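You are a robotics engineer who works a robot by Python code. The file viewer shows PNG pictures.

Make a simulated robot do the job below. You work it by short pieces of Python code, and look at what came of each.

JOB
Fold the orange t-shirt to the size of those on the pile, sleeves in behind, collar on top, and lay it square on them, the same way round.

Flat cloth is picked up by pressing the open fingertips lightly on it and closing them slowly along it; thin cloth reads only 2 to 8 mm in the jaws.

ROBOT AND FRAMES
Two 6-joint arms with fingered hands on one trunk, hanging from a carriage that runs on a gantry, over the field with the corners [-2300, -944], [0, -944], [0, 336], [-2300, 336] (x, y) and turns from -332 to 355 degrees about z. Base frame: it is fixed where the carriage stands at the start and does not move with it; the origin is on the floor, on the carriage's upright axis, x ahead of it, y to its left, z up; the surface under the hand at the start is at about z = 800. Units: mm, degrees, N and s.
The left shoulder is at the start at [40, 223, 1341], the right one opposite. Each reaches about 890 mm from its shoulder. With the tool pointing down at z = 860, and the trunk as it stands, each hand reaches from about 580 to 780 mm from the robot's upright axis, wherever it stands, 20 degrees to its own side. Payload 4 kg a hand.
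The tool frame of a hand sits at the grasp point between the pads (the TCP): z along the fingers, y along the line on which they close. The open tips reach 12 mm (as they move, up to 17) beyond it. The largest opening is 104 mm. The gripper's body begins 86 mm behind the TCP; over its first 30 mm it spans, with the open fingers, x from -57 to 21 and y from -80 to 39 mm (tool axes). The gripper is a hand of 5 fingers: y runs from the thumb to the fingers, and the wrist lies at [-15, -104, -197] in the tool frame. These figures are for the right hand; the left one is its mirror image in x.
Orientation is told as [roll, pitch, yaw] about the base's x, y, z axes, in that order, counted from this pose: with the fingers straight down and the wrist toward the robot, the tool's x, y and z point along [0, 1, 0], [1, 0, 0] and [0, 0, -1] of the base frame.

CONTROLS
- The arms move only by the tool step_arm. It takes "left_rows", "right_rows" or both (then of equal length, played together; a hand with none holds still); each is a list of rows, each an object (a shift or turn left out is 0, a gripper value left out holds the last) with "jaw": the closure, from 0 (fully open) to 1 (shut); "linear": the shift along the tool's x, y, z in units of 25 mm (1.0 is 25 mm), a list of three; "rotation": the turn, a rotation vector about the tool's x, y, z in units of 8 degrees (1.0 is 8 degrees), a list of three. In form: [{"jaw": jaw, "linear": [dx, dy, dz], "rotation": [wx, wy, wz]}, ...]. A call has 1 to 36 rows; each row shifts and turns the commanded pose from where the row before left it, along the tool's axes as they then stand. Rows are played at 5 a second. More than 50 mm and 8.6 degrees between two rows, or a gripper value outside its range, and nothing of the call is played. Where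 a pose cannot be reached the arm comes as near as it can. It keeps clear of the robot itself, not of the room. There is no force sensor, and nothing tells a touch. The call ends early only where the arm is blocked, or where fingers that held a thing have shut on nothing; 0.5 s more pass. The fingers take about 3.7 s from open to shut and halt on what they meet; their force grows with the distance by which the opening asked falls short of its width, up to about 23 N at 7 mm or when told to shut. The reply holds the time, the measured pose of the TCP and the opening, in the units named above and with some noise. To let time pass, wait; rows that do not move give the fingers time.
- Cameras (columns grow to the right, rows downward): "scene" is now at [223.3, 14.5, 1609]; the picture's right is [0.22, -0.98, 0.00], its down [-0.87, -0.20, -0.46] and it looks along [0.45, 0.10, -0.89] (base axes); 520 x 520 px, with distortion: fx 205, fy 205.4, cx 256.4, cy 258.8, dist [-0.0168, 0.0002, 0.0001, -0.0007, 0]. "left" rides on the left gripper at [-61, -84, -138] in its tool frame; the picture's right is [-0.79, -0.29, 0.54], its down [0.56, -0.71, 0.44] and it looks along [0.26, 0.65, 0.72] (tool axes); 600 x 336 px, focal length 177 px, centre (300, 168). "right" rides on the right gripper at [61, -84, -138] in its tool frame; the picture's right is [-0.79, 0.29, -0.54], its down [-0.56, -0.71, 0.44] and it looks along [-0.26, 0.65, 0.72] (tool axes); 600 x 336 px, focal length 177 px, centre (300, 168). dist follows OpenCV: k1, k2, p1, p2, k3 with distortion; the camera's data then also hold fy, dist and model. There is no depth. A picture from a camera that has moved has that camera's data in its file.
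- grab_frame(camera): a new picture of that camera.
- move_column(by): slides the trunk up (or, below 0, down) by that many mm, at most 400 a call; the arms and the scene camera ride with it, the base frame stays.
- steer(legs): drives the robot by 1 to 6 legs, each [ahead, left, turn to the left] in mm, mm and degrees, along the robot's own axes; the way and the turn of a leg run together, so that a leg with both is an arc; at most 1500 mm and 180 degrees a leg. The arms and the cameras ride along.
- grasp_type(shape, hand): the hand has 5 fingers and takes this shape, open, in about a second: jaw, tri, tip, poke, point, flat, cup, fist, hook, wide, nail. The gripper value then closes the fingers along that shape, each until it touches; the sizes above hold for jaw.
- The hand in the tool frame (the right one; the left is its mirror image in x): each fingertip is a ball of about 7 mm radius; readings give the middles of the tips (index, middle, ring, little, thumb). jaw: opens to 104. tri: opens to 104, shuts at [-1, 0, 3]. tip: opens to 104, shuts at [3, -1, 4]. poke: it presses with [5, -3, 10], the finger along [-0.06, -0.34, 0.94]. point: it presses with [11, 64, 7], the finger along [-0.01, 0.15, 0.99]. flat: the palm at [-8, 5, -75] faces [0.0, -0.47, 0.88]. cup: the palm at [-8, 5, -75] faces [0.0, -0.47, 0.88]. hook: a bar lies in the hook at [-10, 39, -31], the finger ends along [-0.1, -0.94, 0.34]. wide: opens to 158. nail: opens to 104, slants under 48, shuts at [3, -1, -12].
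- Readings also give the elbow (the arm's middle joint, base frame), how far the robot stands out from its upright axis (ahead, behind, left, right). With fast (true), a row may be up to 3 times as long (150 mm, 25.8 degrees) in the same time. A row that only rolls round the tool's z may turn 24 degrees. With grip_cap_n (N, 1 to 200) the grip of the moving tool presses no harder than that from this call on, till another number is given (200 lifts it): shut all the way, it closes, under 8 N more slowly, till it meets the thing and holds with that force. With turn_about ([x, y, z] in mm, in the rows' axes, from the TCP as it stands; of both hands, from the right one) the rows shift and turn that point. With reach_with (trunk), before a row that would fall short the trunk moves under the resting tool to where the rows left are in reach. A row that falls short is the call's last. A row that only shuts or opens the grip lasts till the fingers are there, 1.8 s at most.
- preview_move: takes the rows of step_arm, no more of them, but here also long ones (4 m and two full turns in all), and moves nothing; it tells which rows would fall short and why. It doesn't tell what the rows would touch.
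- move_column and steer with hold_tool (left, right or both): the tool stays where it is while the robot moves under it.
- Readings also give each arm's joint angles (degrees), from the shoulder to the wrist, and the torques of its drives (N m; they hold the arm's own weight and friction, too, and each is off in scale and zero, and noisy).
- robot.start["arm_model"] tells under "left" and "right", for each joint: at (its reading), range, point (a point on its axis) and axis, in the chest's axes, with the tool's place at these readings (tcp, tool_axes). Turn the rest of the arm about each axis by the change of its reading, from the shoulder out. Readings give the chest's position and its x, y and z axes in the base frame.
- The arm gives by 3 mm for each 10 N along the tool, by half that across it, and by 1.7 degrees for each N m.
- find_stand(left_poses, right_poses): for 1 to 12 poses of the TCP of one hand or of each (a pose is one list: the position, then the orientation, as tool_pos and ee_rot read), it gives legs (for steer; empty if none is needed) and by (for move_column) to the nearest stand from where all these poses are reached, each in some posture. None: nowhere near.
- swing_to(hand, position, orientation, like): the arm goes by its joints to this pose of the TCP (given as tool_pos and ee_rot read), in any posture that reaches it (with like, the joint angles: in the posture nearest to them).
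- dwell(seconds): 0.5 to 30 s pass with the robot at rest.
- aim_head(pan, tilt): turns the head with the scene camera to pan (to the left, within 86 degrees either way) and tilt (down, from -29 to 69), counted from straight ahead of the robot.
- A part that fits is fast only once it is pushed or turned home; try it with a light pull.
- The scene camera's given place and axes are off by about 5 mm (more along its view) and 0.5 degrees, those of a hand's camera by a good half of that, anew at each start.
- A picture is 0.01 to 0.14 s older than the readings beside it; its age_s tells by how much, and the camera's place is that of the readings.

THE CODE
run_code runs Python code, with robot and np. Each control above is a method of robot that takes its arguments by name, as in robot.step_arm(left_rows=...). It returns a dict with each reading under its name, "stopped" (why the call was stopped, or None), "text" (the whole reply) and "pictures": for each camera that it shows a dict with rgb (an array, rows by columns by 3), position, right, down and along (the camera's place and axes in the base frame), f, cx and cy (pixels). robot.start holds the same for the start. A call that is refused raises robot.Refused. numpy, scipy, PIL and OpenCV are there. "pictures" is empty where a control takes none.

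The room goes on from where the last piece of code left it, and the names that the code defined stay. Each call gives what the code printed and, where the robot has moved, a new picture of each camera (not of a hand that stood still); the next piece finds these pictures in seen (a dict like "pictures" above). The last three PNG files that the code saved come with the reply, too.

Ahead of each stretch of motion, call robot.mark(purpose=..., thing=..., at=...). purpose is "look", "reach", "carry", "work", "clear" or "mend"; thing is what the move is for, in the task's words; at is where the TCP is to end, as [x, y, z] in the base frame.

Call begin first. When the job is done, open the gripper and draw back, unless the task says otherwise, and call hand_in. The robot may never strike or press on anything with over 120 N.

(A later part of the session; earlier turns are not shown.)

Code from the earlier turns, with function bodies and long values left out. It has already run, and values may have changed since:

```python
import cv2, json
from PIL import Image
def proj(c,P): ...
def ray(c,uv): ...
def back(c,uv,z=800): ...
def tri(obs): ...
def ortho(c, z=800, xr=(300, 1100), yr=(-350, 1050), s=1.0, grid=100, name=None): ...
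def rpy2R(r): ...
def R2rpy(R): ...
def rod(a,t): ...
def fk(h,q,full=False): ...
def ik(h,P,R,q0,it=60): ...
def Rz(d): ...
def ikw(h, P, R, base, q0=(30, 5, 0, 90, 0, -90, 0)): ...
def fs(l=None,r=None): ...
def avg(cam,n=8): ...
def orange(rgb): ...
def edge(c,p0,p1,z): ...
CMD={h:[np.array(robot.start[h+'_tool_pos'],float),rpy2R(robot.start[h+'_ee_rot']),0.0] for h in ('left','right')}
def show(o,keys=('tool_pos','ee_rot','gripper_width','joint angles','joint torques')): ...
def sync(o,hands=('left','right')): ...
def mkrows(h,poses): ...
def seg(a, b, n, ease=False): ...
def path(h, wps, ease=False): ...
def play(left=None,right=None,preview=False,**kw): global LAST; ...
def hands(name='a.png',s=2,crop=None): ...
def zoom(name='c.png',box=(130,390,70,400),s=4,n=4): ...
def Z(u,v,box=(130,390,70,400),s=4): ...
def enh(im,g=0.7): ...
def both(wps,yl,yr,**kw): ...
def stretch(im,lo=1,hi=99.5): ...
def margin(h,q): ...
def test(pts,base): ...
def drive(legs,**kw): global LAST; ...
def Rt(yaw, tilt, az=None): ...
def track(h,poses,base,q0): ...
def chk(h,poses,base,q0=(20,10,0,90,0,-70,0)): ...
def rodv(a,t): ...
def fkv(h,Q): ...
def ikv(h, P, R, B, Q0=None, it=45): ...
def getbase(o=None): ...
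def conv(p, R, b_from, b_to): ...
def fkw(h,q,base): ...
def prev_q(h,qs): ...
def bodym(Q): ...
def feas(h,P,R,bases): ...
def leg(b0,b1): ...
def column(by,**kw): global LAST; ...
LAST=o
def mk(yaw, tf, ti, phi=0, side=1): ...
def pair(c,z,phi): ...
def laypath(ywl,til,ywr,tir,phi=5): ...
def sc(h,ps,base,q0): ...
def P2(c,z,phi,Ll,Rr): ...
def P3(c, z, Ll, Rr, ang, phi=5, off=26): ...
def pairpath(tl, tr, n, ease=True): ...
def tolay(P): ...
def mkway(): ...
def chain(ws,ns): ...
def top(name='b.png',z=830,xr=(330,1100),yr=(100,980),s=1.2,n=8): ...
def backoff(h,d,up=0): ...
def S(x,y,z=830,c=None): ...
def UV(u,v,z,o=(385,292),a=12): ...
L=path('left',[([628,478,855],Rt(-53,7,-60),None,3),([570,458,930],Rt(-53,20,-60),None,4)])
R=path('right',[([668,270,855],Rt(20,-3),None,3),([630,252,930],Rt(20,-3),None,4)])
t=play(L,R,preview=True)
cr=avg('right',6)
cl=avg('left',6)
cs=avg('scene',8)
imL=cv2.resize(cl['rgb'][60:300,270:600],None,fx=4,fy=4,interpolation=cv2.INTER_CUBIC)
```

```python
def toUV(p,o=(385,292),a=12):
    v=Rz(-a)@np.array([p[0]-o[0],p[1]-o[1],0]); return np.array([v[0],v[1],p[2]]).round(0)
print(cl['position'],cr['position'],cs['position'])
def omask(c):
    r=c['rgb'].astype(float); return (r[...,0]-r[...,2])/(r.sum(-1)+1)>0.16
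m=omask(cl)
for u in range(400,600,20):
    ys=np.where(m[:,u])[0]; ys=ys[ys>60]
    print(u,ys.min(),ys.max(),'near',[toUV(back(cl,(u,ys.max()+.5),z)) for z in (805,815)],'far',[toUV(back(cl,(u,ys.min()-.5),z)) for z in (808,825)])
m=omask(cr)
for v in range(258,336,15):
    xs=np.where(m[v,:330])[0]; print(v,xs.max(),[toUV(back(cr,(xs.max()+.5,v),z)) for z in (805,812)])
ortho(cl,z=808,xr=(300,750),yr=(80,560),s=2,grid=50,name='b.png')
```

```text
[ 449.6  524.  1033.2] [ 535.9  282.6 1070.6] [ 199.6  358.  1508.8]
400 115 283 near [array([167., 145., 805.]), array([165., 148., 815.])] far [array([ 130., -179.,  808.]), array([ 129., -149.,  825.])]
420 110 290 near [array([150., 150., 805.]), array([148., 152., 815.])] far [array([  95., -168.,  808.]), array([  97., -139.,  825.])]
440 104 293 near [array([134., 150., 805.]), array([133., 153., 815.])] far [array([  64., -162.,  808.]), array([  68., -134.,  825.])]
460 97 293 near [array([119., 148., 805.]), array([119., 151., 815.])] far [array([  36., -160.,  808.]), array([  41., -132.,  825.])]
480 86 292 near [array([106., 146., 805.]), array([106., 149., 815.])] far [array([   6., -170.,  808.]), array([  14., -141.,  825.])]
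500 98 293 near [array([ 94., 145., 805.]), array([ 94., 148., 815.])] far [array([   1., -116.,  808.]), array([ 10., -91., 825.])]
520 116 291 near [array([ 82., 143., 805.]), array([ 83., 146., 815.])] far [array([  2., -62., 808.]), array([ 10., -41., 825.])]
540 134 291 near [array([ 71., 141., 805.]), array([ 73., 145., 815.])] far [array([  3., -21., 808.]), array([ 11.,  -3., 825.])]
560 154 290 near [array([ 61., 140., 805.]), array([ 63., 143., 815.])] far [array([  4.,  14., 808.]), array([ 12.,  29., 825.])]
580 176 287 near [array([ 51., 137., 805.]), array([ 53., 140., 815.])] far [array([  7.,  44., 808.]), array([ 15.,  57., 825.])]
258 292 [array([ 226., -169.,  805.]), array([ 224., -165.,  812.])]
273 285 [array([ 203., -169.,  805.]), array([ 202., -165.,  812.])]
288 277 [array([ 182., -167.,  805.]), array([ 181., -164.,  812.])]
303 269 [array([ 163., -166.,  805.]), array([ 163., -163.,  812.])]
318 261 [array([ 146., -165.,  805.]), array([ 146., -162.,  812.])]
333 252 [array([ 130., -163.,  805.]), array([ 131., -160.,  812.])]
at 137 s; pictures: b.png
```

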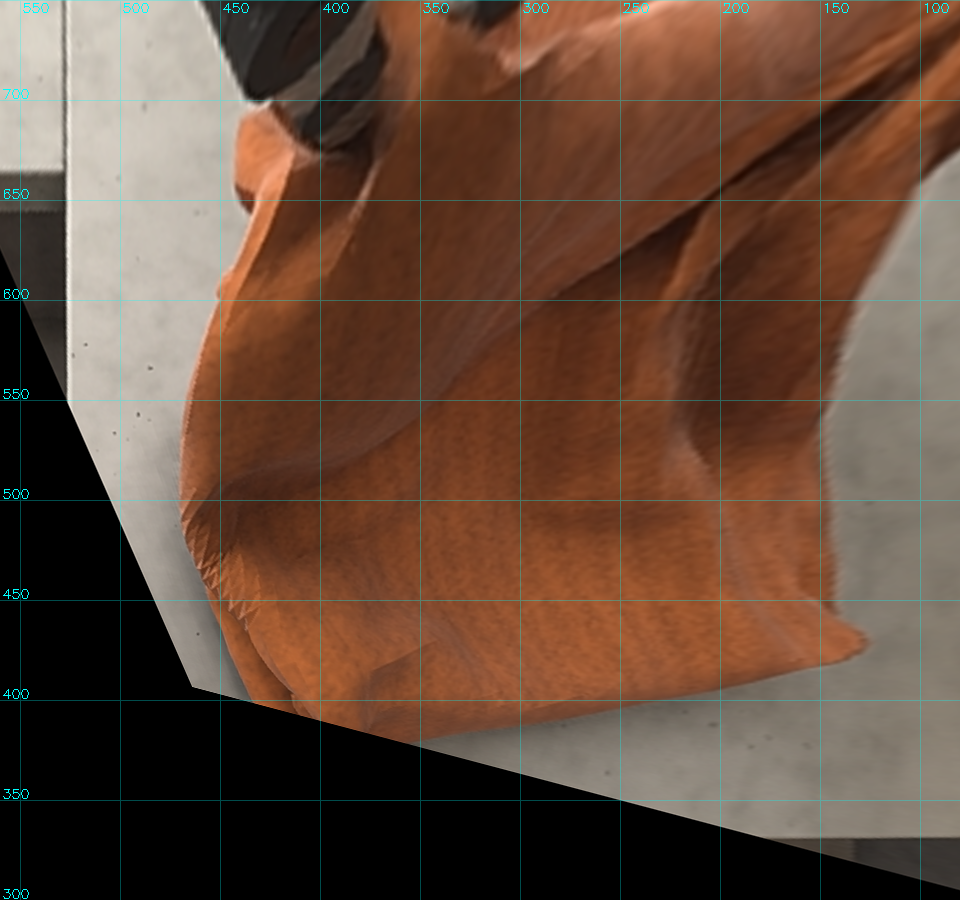

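```python
b=getbase(); ql=LAST['left_joint angles']; qr=LAST['right_joint angles']
print([ (j['range']) for j in robot.start['arm_model']['right']['joints']] if 'joints' in robot.start['arm_model']['right'] else robot.start['arm_model']['right'].keys())
for p in ([580,235,935],[570,230,940],[560,225,930]):
  for yaw,tilt,az in ((20,-3,20),(20,-15,20),(20,-20,0),(30,-15,0),(20,-20,-30),(20,-25,-20)):
    R=Rt(yaw,tilt,az); m,Q=sc('right',[(np.array(p,float),R)],b,qr)
    print(p,yaw,tilt,az,m.round(0),Q[0].round(0),(np.array(p)+R@np.array([61,-84,-138])).round(0))
for p in ([535,440,935],):
  for yaw,tilt,az in ((-53,20,-60),(-53,20,-90),(-53,25,-110),(-60,20,-120)):
    R=Rt(yaw,tilt,az); m,Q=sc('left',[(np.array(p,float),R)],b,ql)
    print(p,yaw,tilt,az,m.round(0),Q[0].round(0),(np.array(p)+R@np.array([-61,-84,-138])).round(0))
```

```text
dict_keys(['at', 'range', 'point', 'axis', 'slides', 'tcp', 'tool_axes'])
[580, 235, 935] 20 -3 20 [-1.] [ 31. -16.   0.  99. -10. -96. -12.] [ 487.  266. 1077.]
[580, 235, 935] 20 -15 20 [3.] [  38.  -15.    0.   88.  -11. -105.  -10.] [ 516.  277. 1090.]
[580, 235, 935] 20 -20 0 [6.] [  41.  -12.    0.   85.   -1. -109.   -4.] [ 533.  264. 1099.]
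[580, 235, 935] 30 -15 0 [8.] [  38.  -10.    0.   90.    6. -107.  -12.] [ 516.  246. 1095.]
[580, 235, 935] 20 -20 -30 [9.] [  37.   -7.    0.   92.   12. -106.    1.] [ 526.  237. 1099.]
[580, 235, 935] 20 -25 -20 [5.] [  41.   -7.    0.   86.   13. -110.    2.] [ 544.  240. 1104.]
[570, 230, 940] 20 -3 20 [-2.] [ 30. -17.   0. 102. -10. -98. -13.] [ 477.  261. 1082.]
[570, 230, 940] 20 -15 20 [2.] [  37.  -16.    0.   91.  -11. -107.  -10.] [ 506.  272. 1095.]
[570, 230, 940] 20 -20 0 [4.] [  39.  -11.    0.   88.   -1. -111.   -5.] [ 523.  259. 1104.]
[570, 230, 940] 30 -15 0 [6.] [  37.  -10.    0.   93.    6. -109.  -12.] [ 506.  241. 1100.]
[570, 230, 940] 20 -20 -30 [7.] [  36.   -7.    0.   95.   12. -108.    2.] [ 516.  232. 1104.]
[570, 230, 940] 20 -25 -20 [3.] [  39.   -6.    0.   89.   13. -112.    3.] [ 534.  235. 1109.]
[560, 225, 930] 20 -3 20 [-2.] [ 28. -16.   0. 104. -10. -98. -13.] [ 467.  256. 1072.]
[560, 225, 930] 20 -15 20 [1.] [  35.  -15.    0.   93.  -11. -106.  -11.] [ 496.  267. 1085.]
[560, 225, 930] 20 -20 0 [4.] [  37.  -11.    0.   91.   -1. -111.   -5.] [ 513.  254. 1094.]
[560, 225, 930] 30 -15 0 [6.] [  35.  -10.    0.   95.    6. -109.  -13.] [ 496.  236. 1090.]
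[560, 225, 930] 20 -20 -30 [7.] [  33.   -6.    0.   97.   12. -108.    1.] [ 506.  227. 1094.]
[560, 225, 930] 20 -25 -20 [3.] [  37.   -6.    0.   91.   13. -112.    3.] [ 524.  230. 1099.]
[535, 440, 935] -53 20 -60 [3.] [ 27. -11.   0. 102.  37. -94. -43.] [ 414.  507. 1039.]
[535, 440, 935] -53 20 -90 [7.] [ 31.  -9.   0.  96.  42. -99. -36.] [ 436.  516. 1054.]
[535, 440, 935] -53 25 -110 [11.] [  35.   -6.    0.   89.   48. -101.  -30.] [ 456.  526. 1062.]
[535, 440, 935] -60 20 -120 [8.] [  39.   -8.    0.   84.   45. -107.  -37.] [ 464.  524. 1068.]
at 137 s; pictures: none, as the robot has not moved
```

```python
robot.mark(purpose='mend',thing='top half of the orange t-shirt',at=[575,230,938])
L=path('left',[([538,438,938],Rt(-53,22,-95),None,3)])
R=path('right',[([575,230,938],Rt(24,-18,0),None,3)])
t=play(L,R,preview=True); print(t[:100])
if 'fall short' not in t:
    o=play(L,R); show(o); hands()
```

```text
every row is in reach
left fingertips at the last pose, as now bent (base frame): [[540.0, 422.0, 93
t 138.5 stopped None base [-17.0, 310.9, 7.8] chest [-20.0, 313.9, 1240.4]
  left [537.9, 437.3, 937.1] [-15.3, -16.1, -50.9] 4.6 [32.8, -7.8, 0.0, 93.2, 44.8, -98.9, -33.9] [18.11, -3.77, 0.88, 7.21, 0.32, 0.93, -0.04] | cmd [538. 438. 938.]
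  right [574.4, 229.6, 937.9] [7.7, 16.5, 25.3] 10.2 [39.1, -10.3, 0.0, 88.9, 2.5, -109.5, -7.7] [17.39, -2.08, 0.19, 5.86, -0.6, 0.27, 0.04] | cmd [575. 230. 938.]
at 138 s; pictures: scene, right, left, a.png
```

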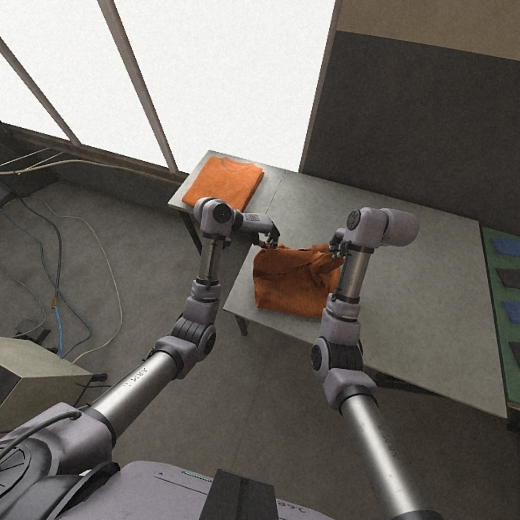

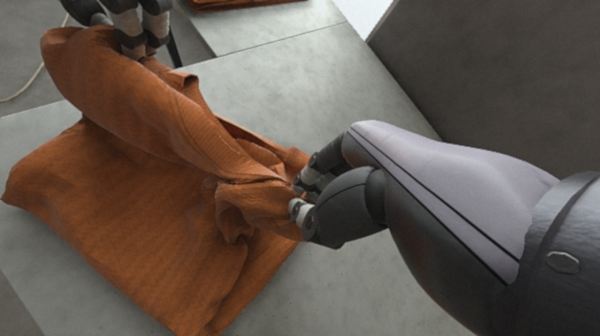

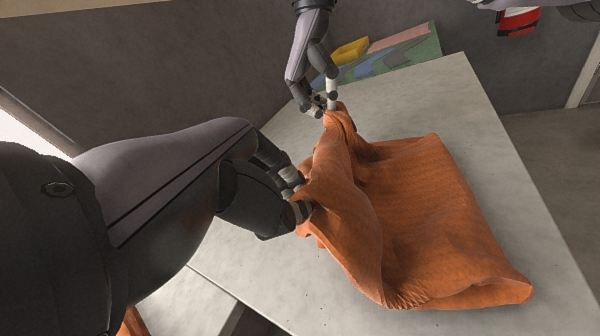

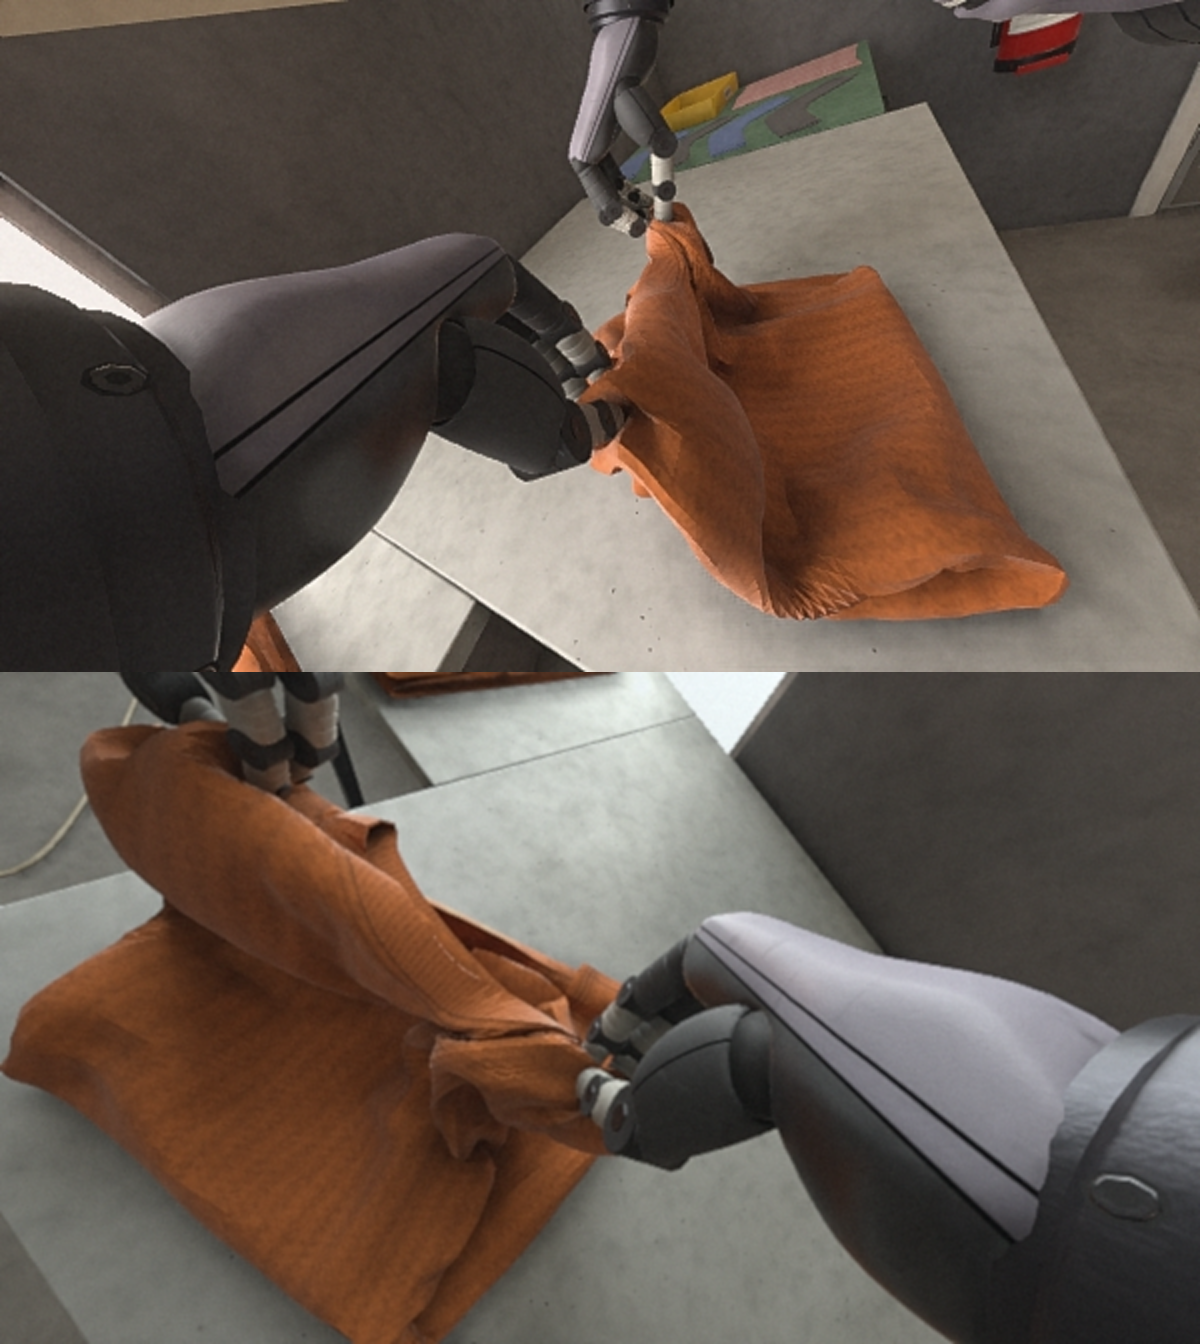

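```python
cr=avg('right',8); cl=avg('left',8); cs=avg('scene',8)
for uv in [(217,115),(250,132),(290,148),(308,155),(305,240),(260,290),(222,333),(2,200),(82,120),(175,332)]:
    print('R',uv,[toUV(back(cr,uv,z)) for z in (805,830,870)])
for uv in [(318,248),(297,167),(305,158),(432,134),(533,290),(395,309),(460,310),(525,303)]:
    print('L',uv,[toUV(back(cl,uv,z)) for z in (805,830,870)])
g=lambda im:np.clip((im/255.)**0.75*255,0,255).astype(np.uint8)
Image.fromarray(cv2.resize(g(cr['rgb'][0:336,0:340]),None,fx=4,fy=4,interpolation=cv2.INTER_CUBIC)).save('a.png')
Image.fromarray(cv2.resize(g(cl['rgb'][80:330,270:560]),None,fx=4.5,fy=4.5,interpolation=cv2.INTER_CUBIC)).save('c.png')
ortho(cr,z=808,xr=(300,780),yr=(80,560),s=2,grid=50,name='b.png')
```

```text
R (217, 115) [array([235.,  80., 805.]), array([226.,  67., 830.]), array([211.,  47., 870.])]
R (250, 132) [array([253.,  21., 805.]), array([242.,  14., 830.]), array([224.,   1., 870.])]
R (290, 148) [array([283., -49., 805.]), array([270., -51., 830.]), array([248., -54., 870.])]
R (308, 155) [array([299., -84., 805.]), array([284., -82., 830.]), array([260., -80., 870.])]
R (305, 240) [array([ 175., -172.,  805.]), array([ 170., -163.,  830.]), array([ 164., -149.,  870.])]
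R (260, 290) [array([  82., -158.,  805.]), array([  85., -150.,  830.]), array([  91., -138.,  870.])]
R (222, 333) [array([  20., -149.,  805.]), array([  29., -143.,  830.]), array([  43., -132.,  870.])]
R (2, 200) [array([ -8., 139., 805.]), array([  3., 122., 830.]), array([ 21.,  93., 870.])]
R (82, 120) [array([100., 179., 805.]), array([102., 158., 830.]), array([105., 124., 870.])]
R (175, 332) [array([  -5., -102.,  805.]), array([  6., -99., 830.]), array([ 23., -95., 870.])]
L (318, 248) [array([215.,  88., 805.]), array([204., 100., 830.]), array([186., 119., 870.])]
L (297, 167) [array([ 313., -123.,  805.]), array([292., -90., 830.]), array([259., -38., 870.])]
L (305, 158) [array([ 298., -158.,  805.]), array([ 279., -121.,  830.]), array([248., -63., 870.])]
L (432, 134) [array([  12., -161.,  805.]), array([  21., -125.,  830.]), array([ 36., -66., 870.])]
L (533, 290) [array([  1., 115., 805.]), array([ 12., 124., 830.]), array([ 28., 139., 870.])]
L (395, 309) [array([117., 149., 805.]), array([116., 154., 830.]), array([114., 164., 870.])]
L (460, 310) [array([ 61., 140., 805.]), array([ 65., 147., 830.]), array([ 72., 158., 870.])]
L (525, 303) [array([ 12., 127., 805.]), array([ 21., 135., 830.]), array([ 36., 148., 870.])]
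at 139 s; pictures: a.png, c.png, b.png
```

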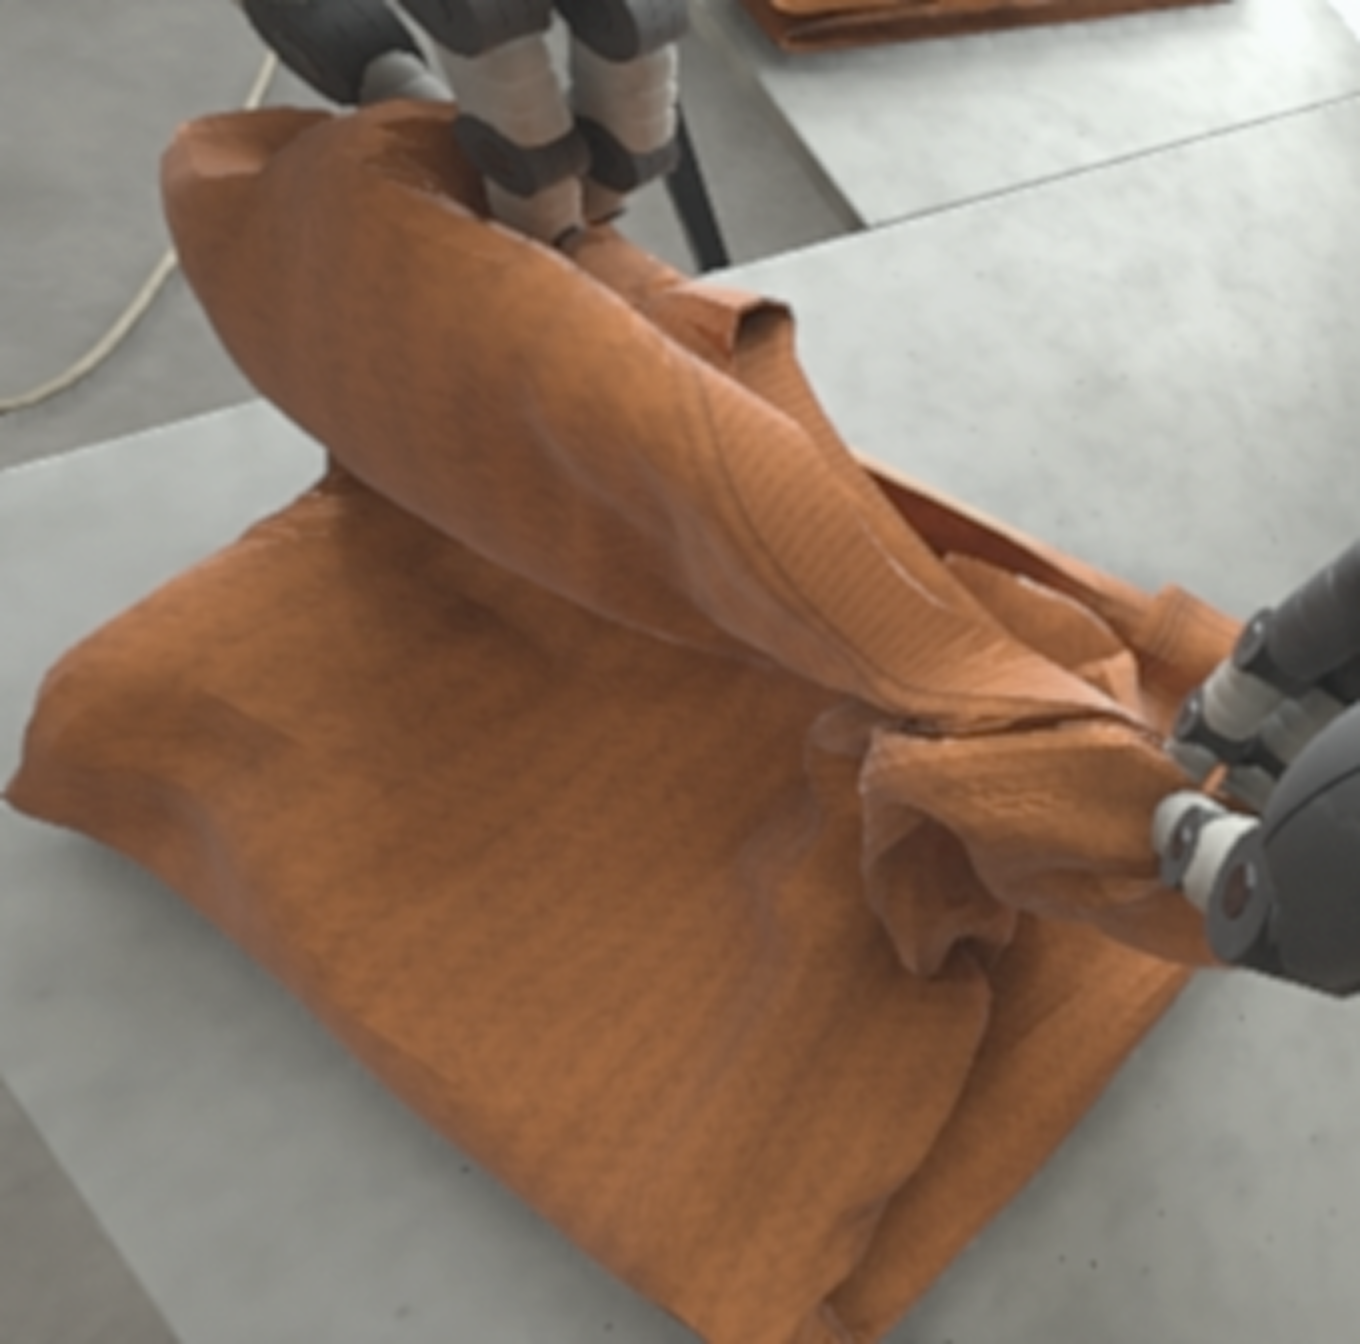

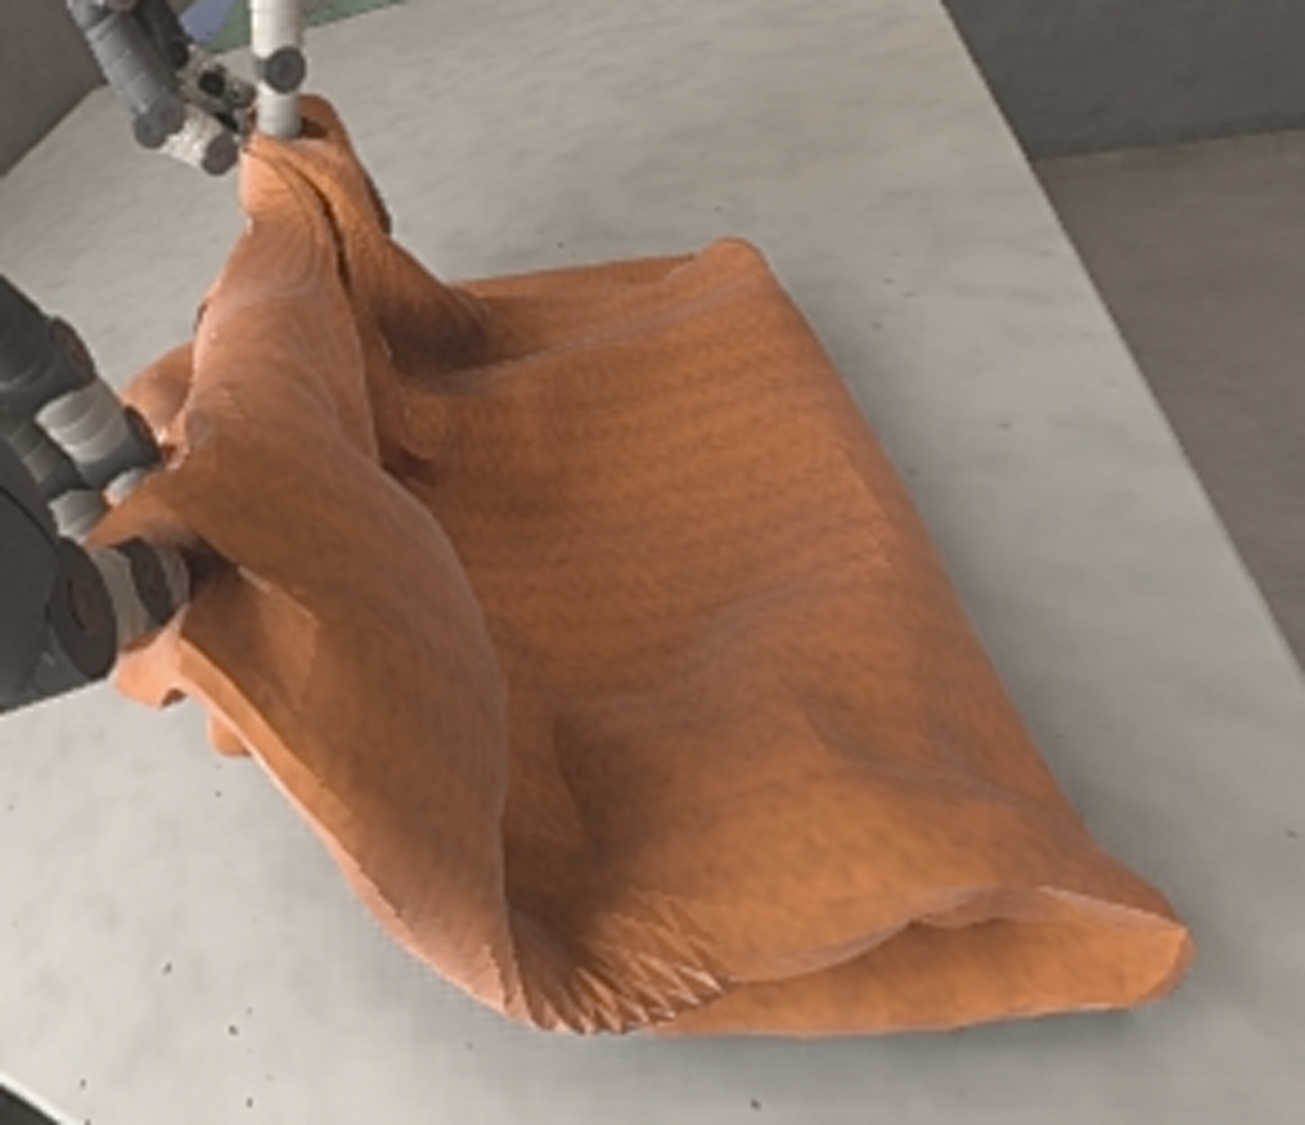

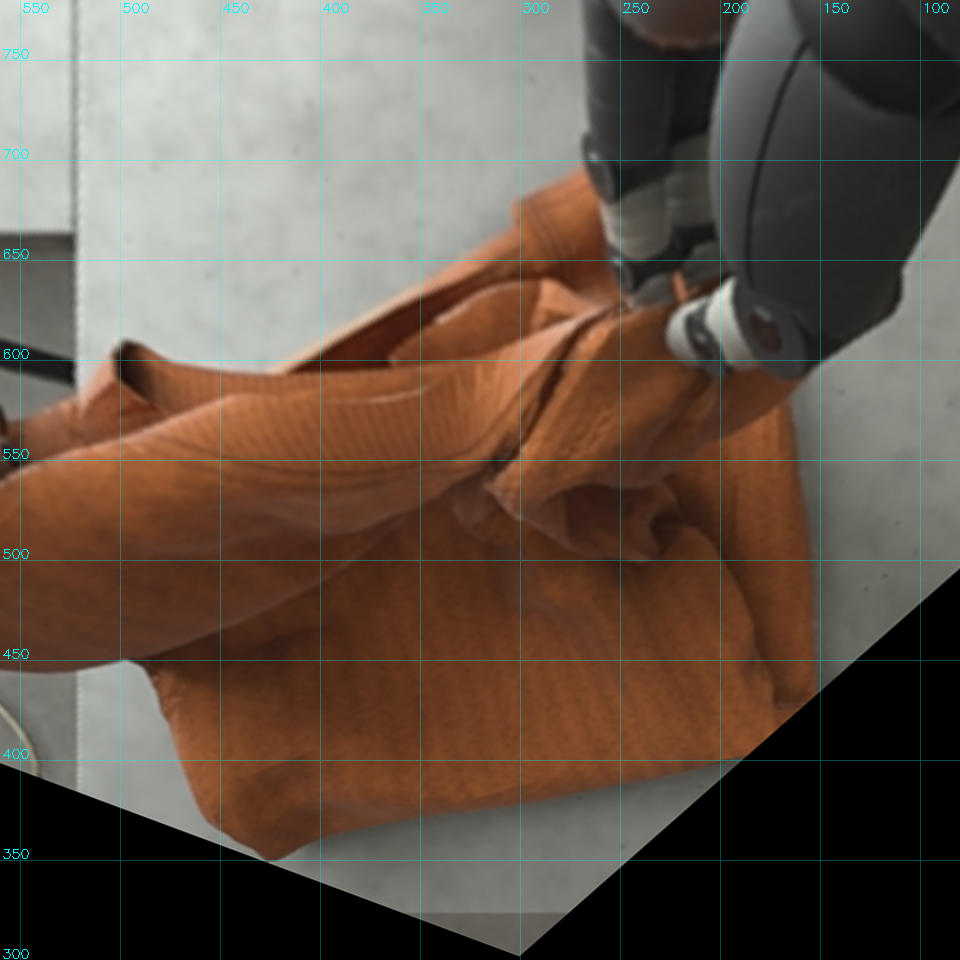

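```python
robot.mark(purpose='mend',thing='top half of the orange t-shirt',at=[685,246,820])
L=path('left',[(UV(250,104,925),Rt(-55,14,-75),None,3),(UV(293,100,878),Rt(-57,6,-60),None,3),(UV(307,99,819),Rt(-58,0),None,4)])
R=path('right',[(UV(235,-107,925),Rt(19,-10,0),None,3),(UV(273,-110,878),Rt(16,-5),None,3),(UV(286,-110,821),Rt(14,-3),None,4)])
t=play(L,R,preview=True); print(t[:300])
if 'fall short' not in t:
    o=play(L,R); show(o); hands(); top('b.png',z=820,xr=(300,850),yr=(80,600),s=1.8)
```

```text
left hand would fall short: row 10 (row 10: the arm is stretched; short by 12.0 mm and 1.0 degrees; the last pose is in reach with the trunk moved by -50.0 mm; with reach_with the robot looks for a place from which the rows are in reach)
left fingertips at the last pose, as now bent (base frame): [[
at 139 s; pictures: scene
```

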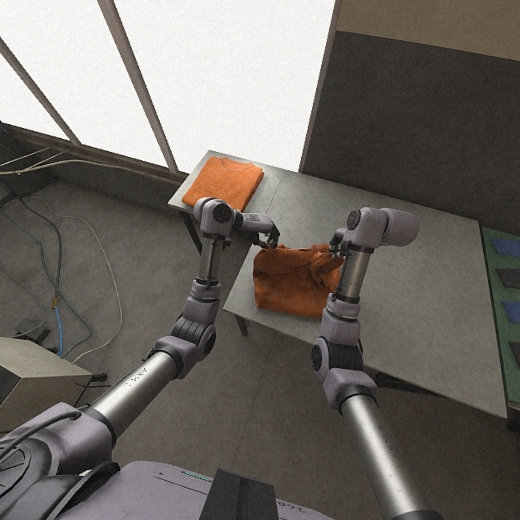

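```python
robot.mark(purpose='mend',thing='top half of the orange t-shirt',at=[687,244,821])
for RL in (Rt(-53,6,0),Rt(-51,8,-10),Rt(-50,10,-10)):
    L=path('left',[(UV(250,104,925),Rt(-53,14,-70),None,3),(UV(293,100,878),Rt(-52,9,-35),None,3),(UV(306,99,819),RL,None,4)])
    R=path('right',[(UV(235,-107,925),Rt(19,-10,0),None,3),(UV(273,-110,878),Rt(16,-5),None,3),(UV(286,-110,821),Rt(14,-3),None,4)])
    t=play(L,R,preview=True); print(t[:200])
    if 'fall short' not in t:
        o=play(L,R); show(o); hands(); top('b.png',z=820,xr=(300,850),yr=(80,600),s=1.8); break
```

```text
every row is in reach
left fingertips at the last pose, as now bent (base frame): [[665.0, 438.0, 813.0], [678.0, 448.0, 814.0], [686.0, 464.0, 820.0], [700.0, 473.0, 834.0], [660.0, 456.0, 816.0]]
ri
t 141.3 stopped None base [-17.1, 310.9, 7.8] chest [-19.7, 314.0, 1240.5]
  left [663.1, 452.1, 818.0] [4.5, -3.6, -53.4] 4.0 [51.7, -12.3, 0.0, 40.4, 23.6, -65.5, -59.2] [20.93, -4.18, 0.79, 7.99, -0.38, 0.67, -0.1] | cmd [663.7 452.5 819. ]
  right [687.7, 243.1, 821.5] [-0.2, 3.1, 14.2] 10.6 [41.3, -10.3, 0.0, 57.2, -7.4, -65.1, -1.1] [17.2, -2.4, 0.23, 6.63, -1.05, 0.55, -0.06] | cmd [687.6 243.9 821. ]
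at 141 s; pictures: scene, right, left, a.png, b.png
```

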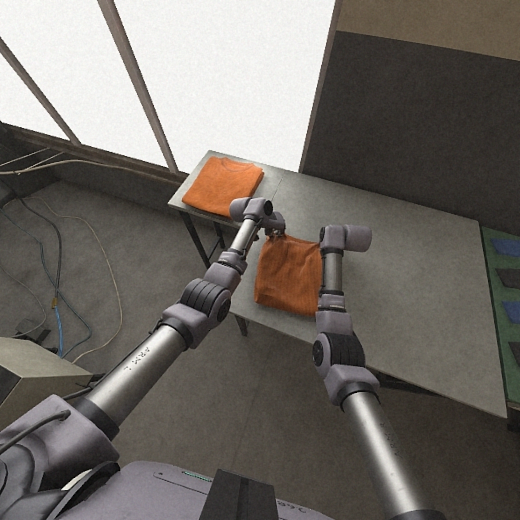

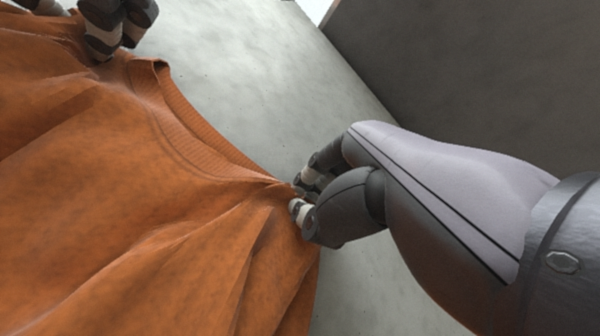

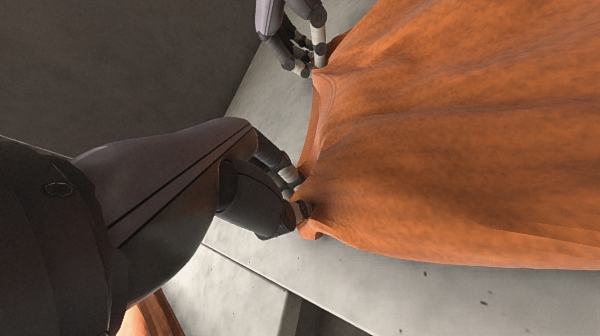

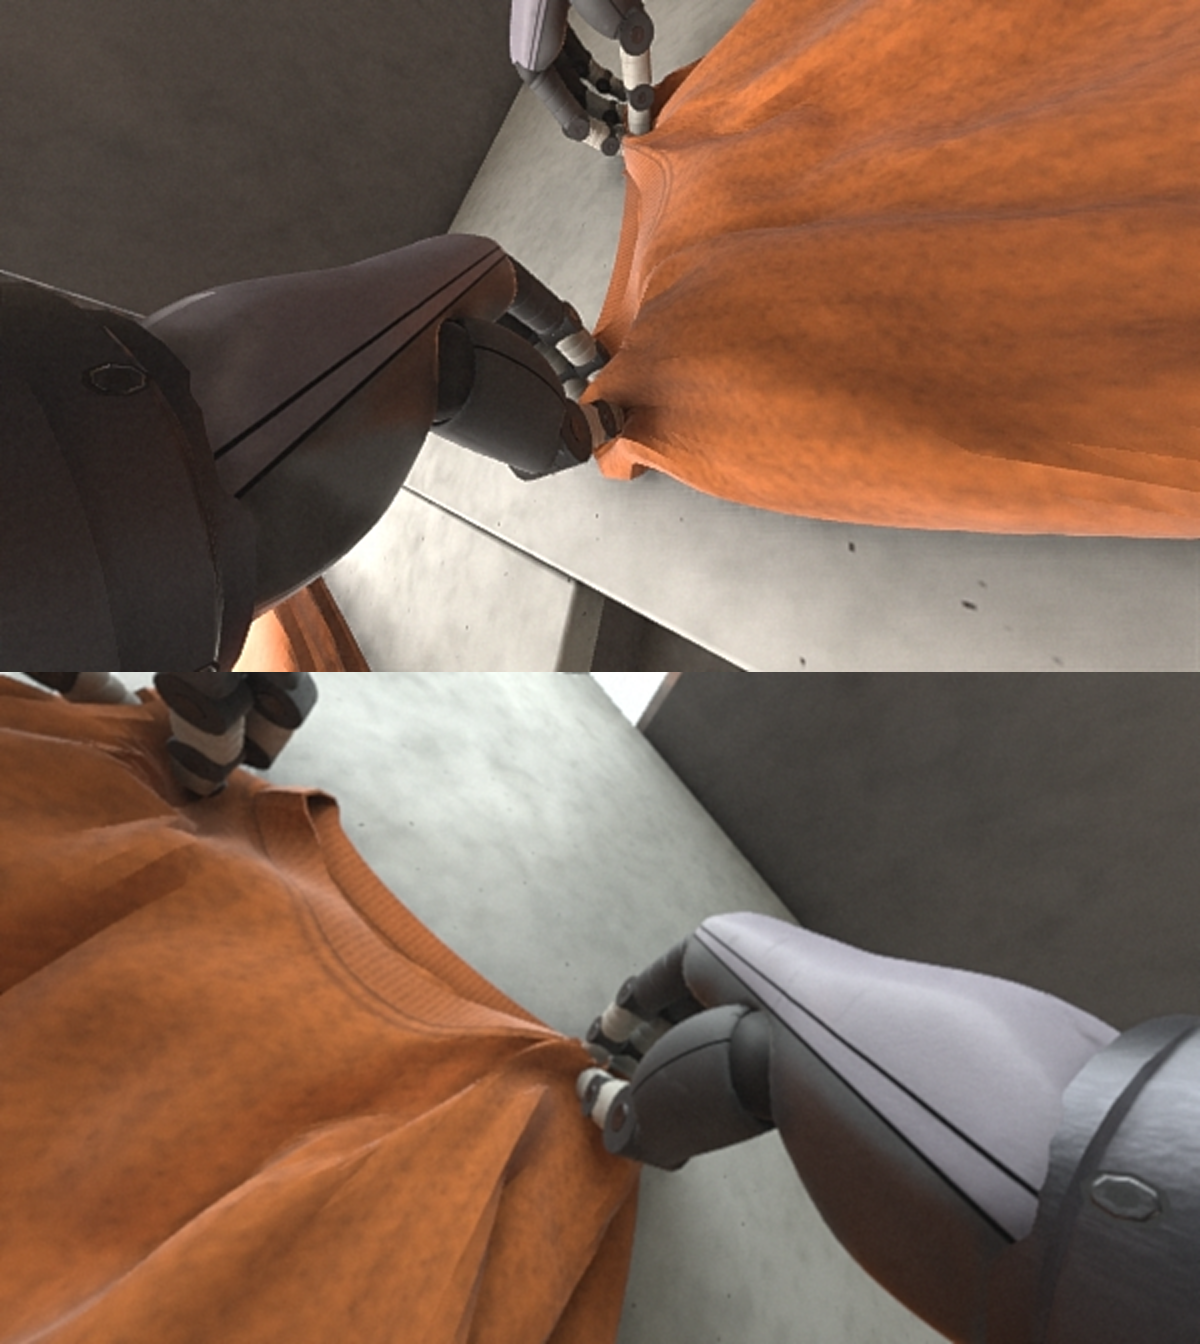

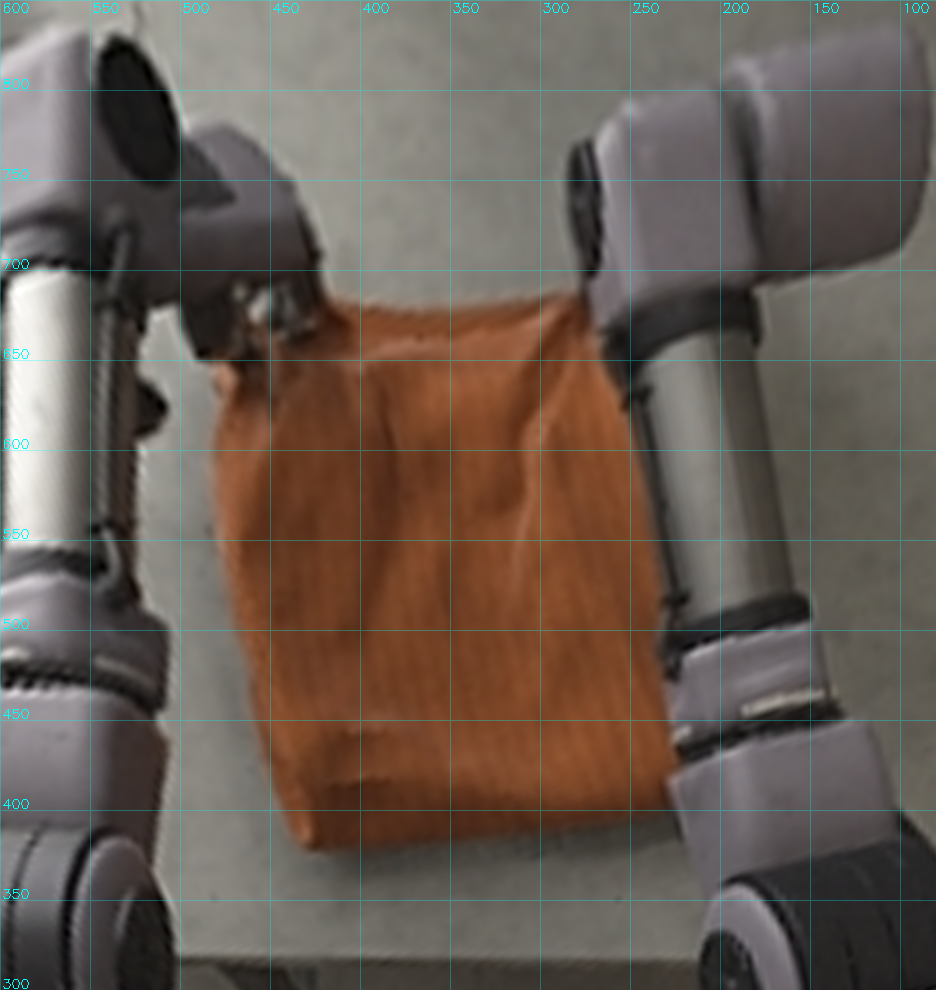

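```python
cr=avg('right',6); cl=avg('left',6)
m=omask(cr)
for v in range(250,336,15):
    xs=np.where(m[v,:330])[0]; print(v,xs.max(),[toUV(back(cr,(xs.max()+.5,v),z)) for z in (805,815)])
m=omask(cl)
for u in range(310,600,35):
    ys=np.where(m[:,u])[0]
    print(u,ys.max(),'near',[toUV(back(cl,(u,ys.max()+.5),z)) for z in (805,815)])
for uv in [(318,258),(303,300),(290,330)]: print(toUV(back(cr,uv,818)))
```

```text
250 319 [array([ 266., -159.,  805.]), array([ 262., -152.,  815.])]
265 318 [array([ 253., -162.,  805.]), array([ 250., -155.,  815.])]
280 316 [array([ 240., -165.,  805.]), array([ 238., -158.,  815.])]
295 314 [array([ 229., -167.,  805.]), array([ 228., -160.,  815.])]
310 312 [array([ 218., -169.,  805.]), array([ 218., -161.,  815.])]
325 309 [array([ 208., -169.,  805.]), array([ 208., -162.,  815.])]
310 239 near [array([304., 128., 805.]), array([296., 130., 815.])]
345 242 near [array([269., 131., 805.]), array([264., 132., 815.])]
380 254 near [array([244., 139., 805.]), array([241., 140., 815.])]
415 260 near [array([223., 142., 805.]), array([222., 143., 815.])]
450 263 near [array([206., 143., 805.]), array([206., 143., 815.])]
485 265 near [array([192., 143., 805.]), array([193., 143., 815.])]
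520 266 near [array([180., 143., 805.]), array([182., 143., 815.])]
555 267 near [array([170., 142., 805.]), array([172., 143., 815.])]
590 268 near [array([161., 142., 805.]), array([164., 143., 815.])]
[ 254. -151.  818.]
[ 220. -148.  818.]
[ 201. -145.  818.]
at 141 s; pictures: none, as the robot has not moved
```

```python
def ev(h,ps,base,q0):
    Q,e,mg,pts=ikv(h,[p for p,r in ps],[r for p,r in ps],[base]*len(ps),Q0=[q0]*len(ps),it=70)
    return np.where(e<1,np.minimum(mg,bodym(Q)),-e),Q,pts
A=lambda *a:np.array(a,float)
ps=[(A(606,435,815),Rt(55,0)),(A(650,490,920),Rt(52,10,35)),(A(760,640,950),Rt(48,20,35)),(A(860,780,940),Rt(45,30,33)),(A(912,852,860),Rt(44,35,33)),(A(935,870,855),Rt(44,38,33))]
for hd in (-15,-25,-35,-45,-55):
  for cz in (1200,1100,1040,980):
    m,Q,pts=ev('left',ps,(0,333,hd,cz),[40,30,0,70,0,-60,30])
    print(hd,cz,m.round(0),'elbow z',pts[:,2,2].round(0),'Q0',Q[0].round(0),'Q4',Q[4].round(0))
```

```text
-15 1200 [  -2.    6.   30.   28. -269. -137.] elbow z [ 916.  932.  963. 1048. 1160. 1115.] Q0 [ 26. -15.   0.  80. -49. -94.  66.] Q4 [  70.   34.    0.    2. -121.  -19.  146.]
-15 1100 [   -0.    10.    28.    39.  -270. -1333.] elbow z [ 844.  875.  906.  973. 1103. 1371.] Q0 [  34.  -17.    0.   87.  -52. -104.   56.] Q4 [  79.   33.    0.    2. -103.  -19.  124.]
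-15 1040 [   2.    6.   24.   40. -235. -255.] elbow z [ 809.  851.  882.  943. 1061. 1059.] Q0 [  40.  -17.    0.   89.  -54. -111.   51.] Q4 [ 83.  32.   0.   2. -85. -20. 102.]
-15 980 [  -6.    2.   21.   37. -158. -222.] elbow z [ 781.  833.  865.  923. 1007. 1018.] Q0 [  48.  -17.    0.   89.  -56. -115.   46.] Q4 [ 94.  32.   0.   2. -88. -20. 100.]
-25 1200 [    8.    11.    29.    47. -1252.  -163.] elbow z [ 890.  908.  950. 1009. 1433. 1125.] Q0 [  21.   -4.    0.   91.  -41. -102.   69.] Q4 [ 170.   48.    0.    2. -164. -112.  172.]
-25 1100 [    2.     2.    19.    55.  -114. -1185.] elbow z [ 816.  851.  890.  941. 1052. 1321.] Q0 [  29.   -4.    0.   98.  -44. -113.   58.] Q4 [  76.   44.    0.    2. -102.  -16.  125.]
-25 1040 [ -25.  -15.   16.   50.  -39. -181.] elbow z [ 782.  829.  863.  908. 1001. 1037.] Q0 [  36.   -4.    0.  100.  -47. -115.   52.] Q4 [ 79.  43.   0.   2. -75. -18.  96.]
-25 980 [ -53.  -33.   13.   47.    4. -156.] elbow z [ 757.  814.  844.  885.  955. 1000.] Q0 [  45.   -3.    0.   99.  -50. -115.   45.] Q4 [ 78.  41.   0.   6. -47. -28.  66.]
-35 1200 [   5.    1.   22.   59. -226. -198.] elbow z [ 876.  904. 1000. 1025. 1143. 1117.] Q0 [  13.   10.    0.  102.  -29. -110.   77.] Q4 [  58.   56.    0.    2. -118.  -15.  157.]
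-35 1100 [ -48.  -54.   13.   50.   16. -163.] elbow z [ 800.  844.  940.  968.  979. 1064.] Q0 [  22.   12.    0.  109.  -32. -115.   66.] Q4 [ 47.  53.   0.  18. -33. -26.  80.]
-35 1040 [ -86.  -77.    8.   45.   30. -102.] elbow z [ 767.  820.  891.  925.  923. 1011.] Q0 [  31.   12.    0.  111.  -36. -115.   57.] Q4 [ 45.  56.   0.  32. -18. -36.  66.]
-35 980 [-114.  -88.    4.   41.   35.  -61.] elbow z [744. 806. 847. 881. 884. 973.] Q0 [  41.   12.    0.  110.  -43. -115.   47.] Q4 [ 50.  57.   0.  37. -14. -43.  56.]
-45 1200 [ -16.  -29. -108.  -83. -155. -203.] elbow z [ 899. 1011. 1104. 1101. 1113. 1128.] Q0 [  -1.   29.    0.  113.   -8. -115.   95.] Q4 [  40.   64.    0.    2. -109.  -10.  168.]
-45 1100 [-114.  -95. -146. -151.  -14. -132.] elbow z [ 826.  984. 1028. 1003. 1090. 1049.] Q0 [   9.   35.    0.  124.   -3. -115.   91.] Q4 [-66.  97.   0.  43.  22. -26. 147.]
-45 1040 [-175. -101. -127. -149.  -12.    4.] elbow z [ 782. 1004.  914.  959.  981.  970.] Q0 [  21.   33.    0.  127.  -12. -115.   77.] Q4 [-28.  87.   0.  49.  19. -36. 109.]
-45 980 [-199. -169. -125. -116.  -50.   23.] elbow z [751. 820. 889. 958. 918. 983.] Q0 [  35.   29.    0.  123.  -30. -115.   55.] Q4 [ -8.  86.   0.  52.  22. -45.  88.]
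-55 1200 [ -28. -210. -190. -225.  -23. -278.] elbow z [1065. 1028. 1084. 1154. 1052. 1127.] Q0 [-40.  81.   0. 129.  44. -99. 155.] Q4 [ -2.  64.   0.   8. -28. -12. 128.]
-55 1100 [-122. -268. -172. -229.  -88.  -39.] elbow z [1080. 1008. 1035. 1050. 1068.  979.] Q0 [ -17.   74.    0.  139.   61. -115.  156.] Q4 [-52.  84.   0.  36.  21. -21. 143.]
-55 1040 [-148. -261. -411. -255. -184.   -4.] elbow z [ 959. 1092.  991.  945. 1052.  989.] Q0 [ -11.   92.    0.  138.   72. -101.  157.] Q4 [ 81.  80.   0.   2. -63.  -8.  83.]
-55 980 [-222. -268. -206. -203. -141. -130.] elbow z [ 902. 1043.  939.  971. 1016.  995.] Q0 [   8.   90.    0.  140.   83. -102.  153.] Q4 [ 86.  81.   0.   4. -38. -22.  52.]
at 141 s; pictures: none, as the robot has not moved
```

```python
b=getbase(); qr=LAST['right_joint angles']; ql=LAST['left_joint angles']
robot.mark(purpose='clear',thing='orange t-shirt',at=[590,40,1110])
pr=CMD['right'][0]+Rz(14)@A(18,0,2); pl=CMD['left'][0]+A(0,0,4)
L=path('left',[(pl,None,0.7,6),(pl+A(-4,2,45),None,0.65,3),(A(640,520,935),Rt(-22,4),0.45,6),(A(630,545,950),Rt(0,4),0.36,4)])
R=path('right',[(pr,None,0.55,6),(pr+A(0,0,50),None,0.5,3),(A(650,120,1020),Rt(0,25),0.5,6),(A(600,30,1110),Rt(-5,50),0.5,4)])
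t=play(L,R,preview=True); print(t[:400])
m,Q,pts=ev('right',[(A(600,30,1110),Rt(-5,50))],b,qr); print(m,Q,pts.round(0))
if 'fall short' not in t:
    o=play(L,R); show(o); hands(); top('b.png',z=820,xr=(300,850),yr=(80,600),s=1.8)
```

```text
every row is in reach
left fingertips at the last pose, as now bent (base frame): [[642.0, 538.0, 945.0], [642.0, 555.0, 945.0], [634.0, 571.0, 949.0], [634.0, 589.0, 961.0], [625.0, 545.0, 948.0]]
right fingertips at the last pose, as now bent (base frame): [[613.0, 35.0, 1117.0], [611.0, 18.0, 1117.0], [604.0, 3.0, 1116.0], [594.0, -15.0, 1124.0], [600.0, 31.0, 1112.0]]
[18.1] [[ 13.4  15.7   0.  125.9  -9.5 -55.5  21.2]] [[[  40.  168. 1240.]
  [  50.   98. 1240.]
  [ 167.   20.  925.]
  [ 253.   41.  979.]
  [ 381.   34. 1157.]
  [ 436.   29. 1154.]]]
t 145.7 stopped None base [-17.1, 310.8, 7.8] chest [-19.9, 314.0, 1240.4]
  left [629.6, 545.4, 949.5] [0.0, -3.8, -0.3] 66.0 [40.2, -15.3, 0.0, 81.0, -10.3, -80.8, -4.4] [19.18, -5.01, 0.49, 7.16, -0.58, 0.98, -0.06] | cmd [630. 545. 950.]
  right [600.9, 29.5, 1109.6] [0.0, -49.7, -5.0] 49.2 [13.7, 15.8, 0.0, 125.7, -9.2, -55.8, 21.2] [11.26, 4.32, 0.19, 5.17, -1.01, 1.12, 0.01] | cmd [ 600.   30. 1110.]
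at 146 s; pictures: scene, right, left, a.png, b.png
```

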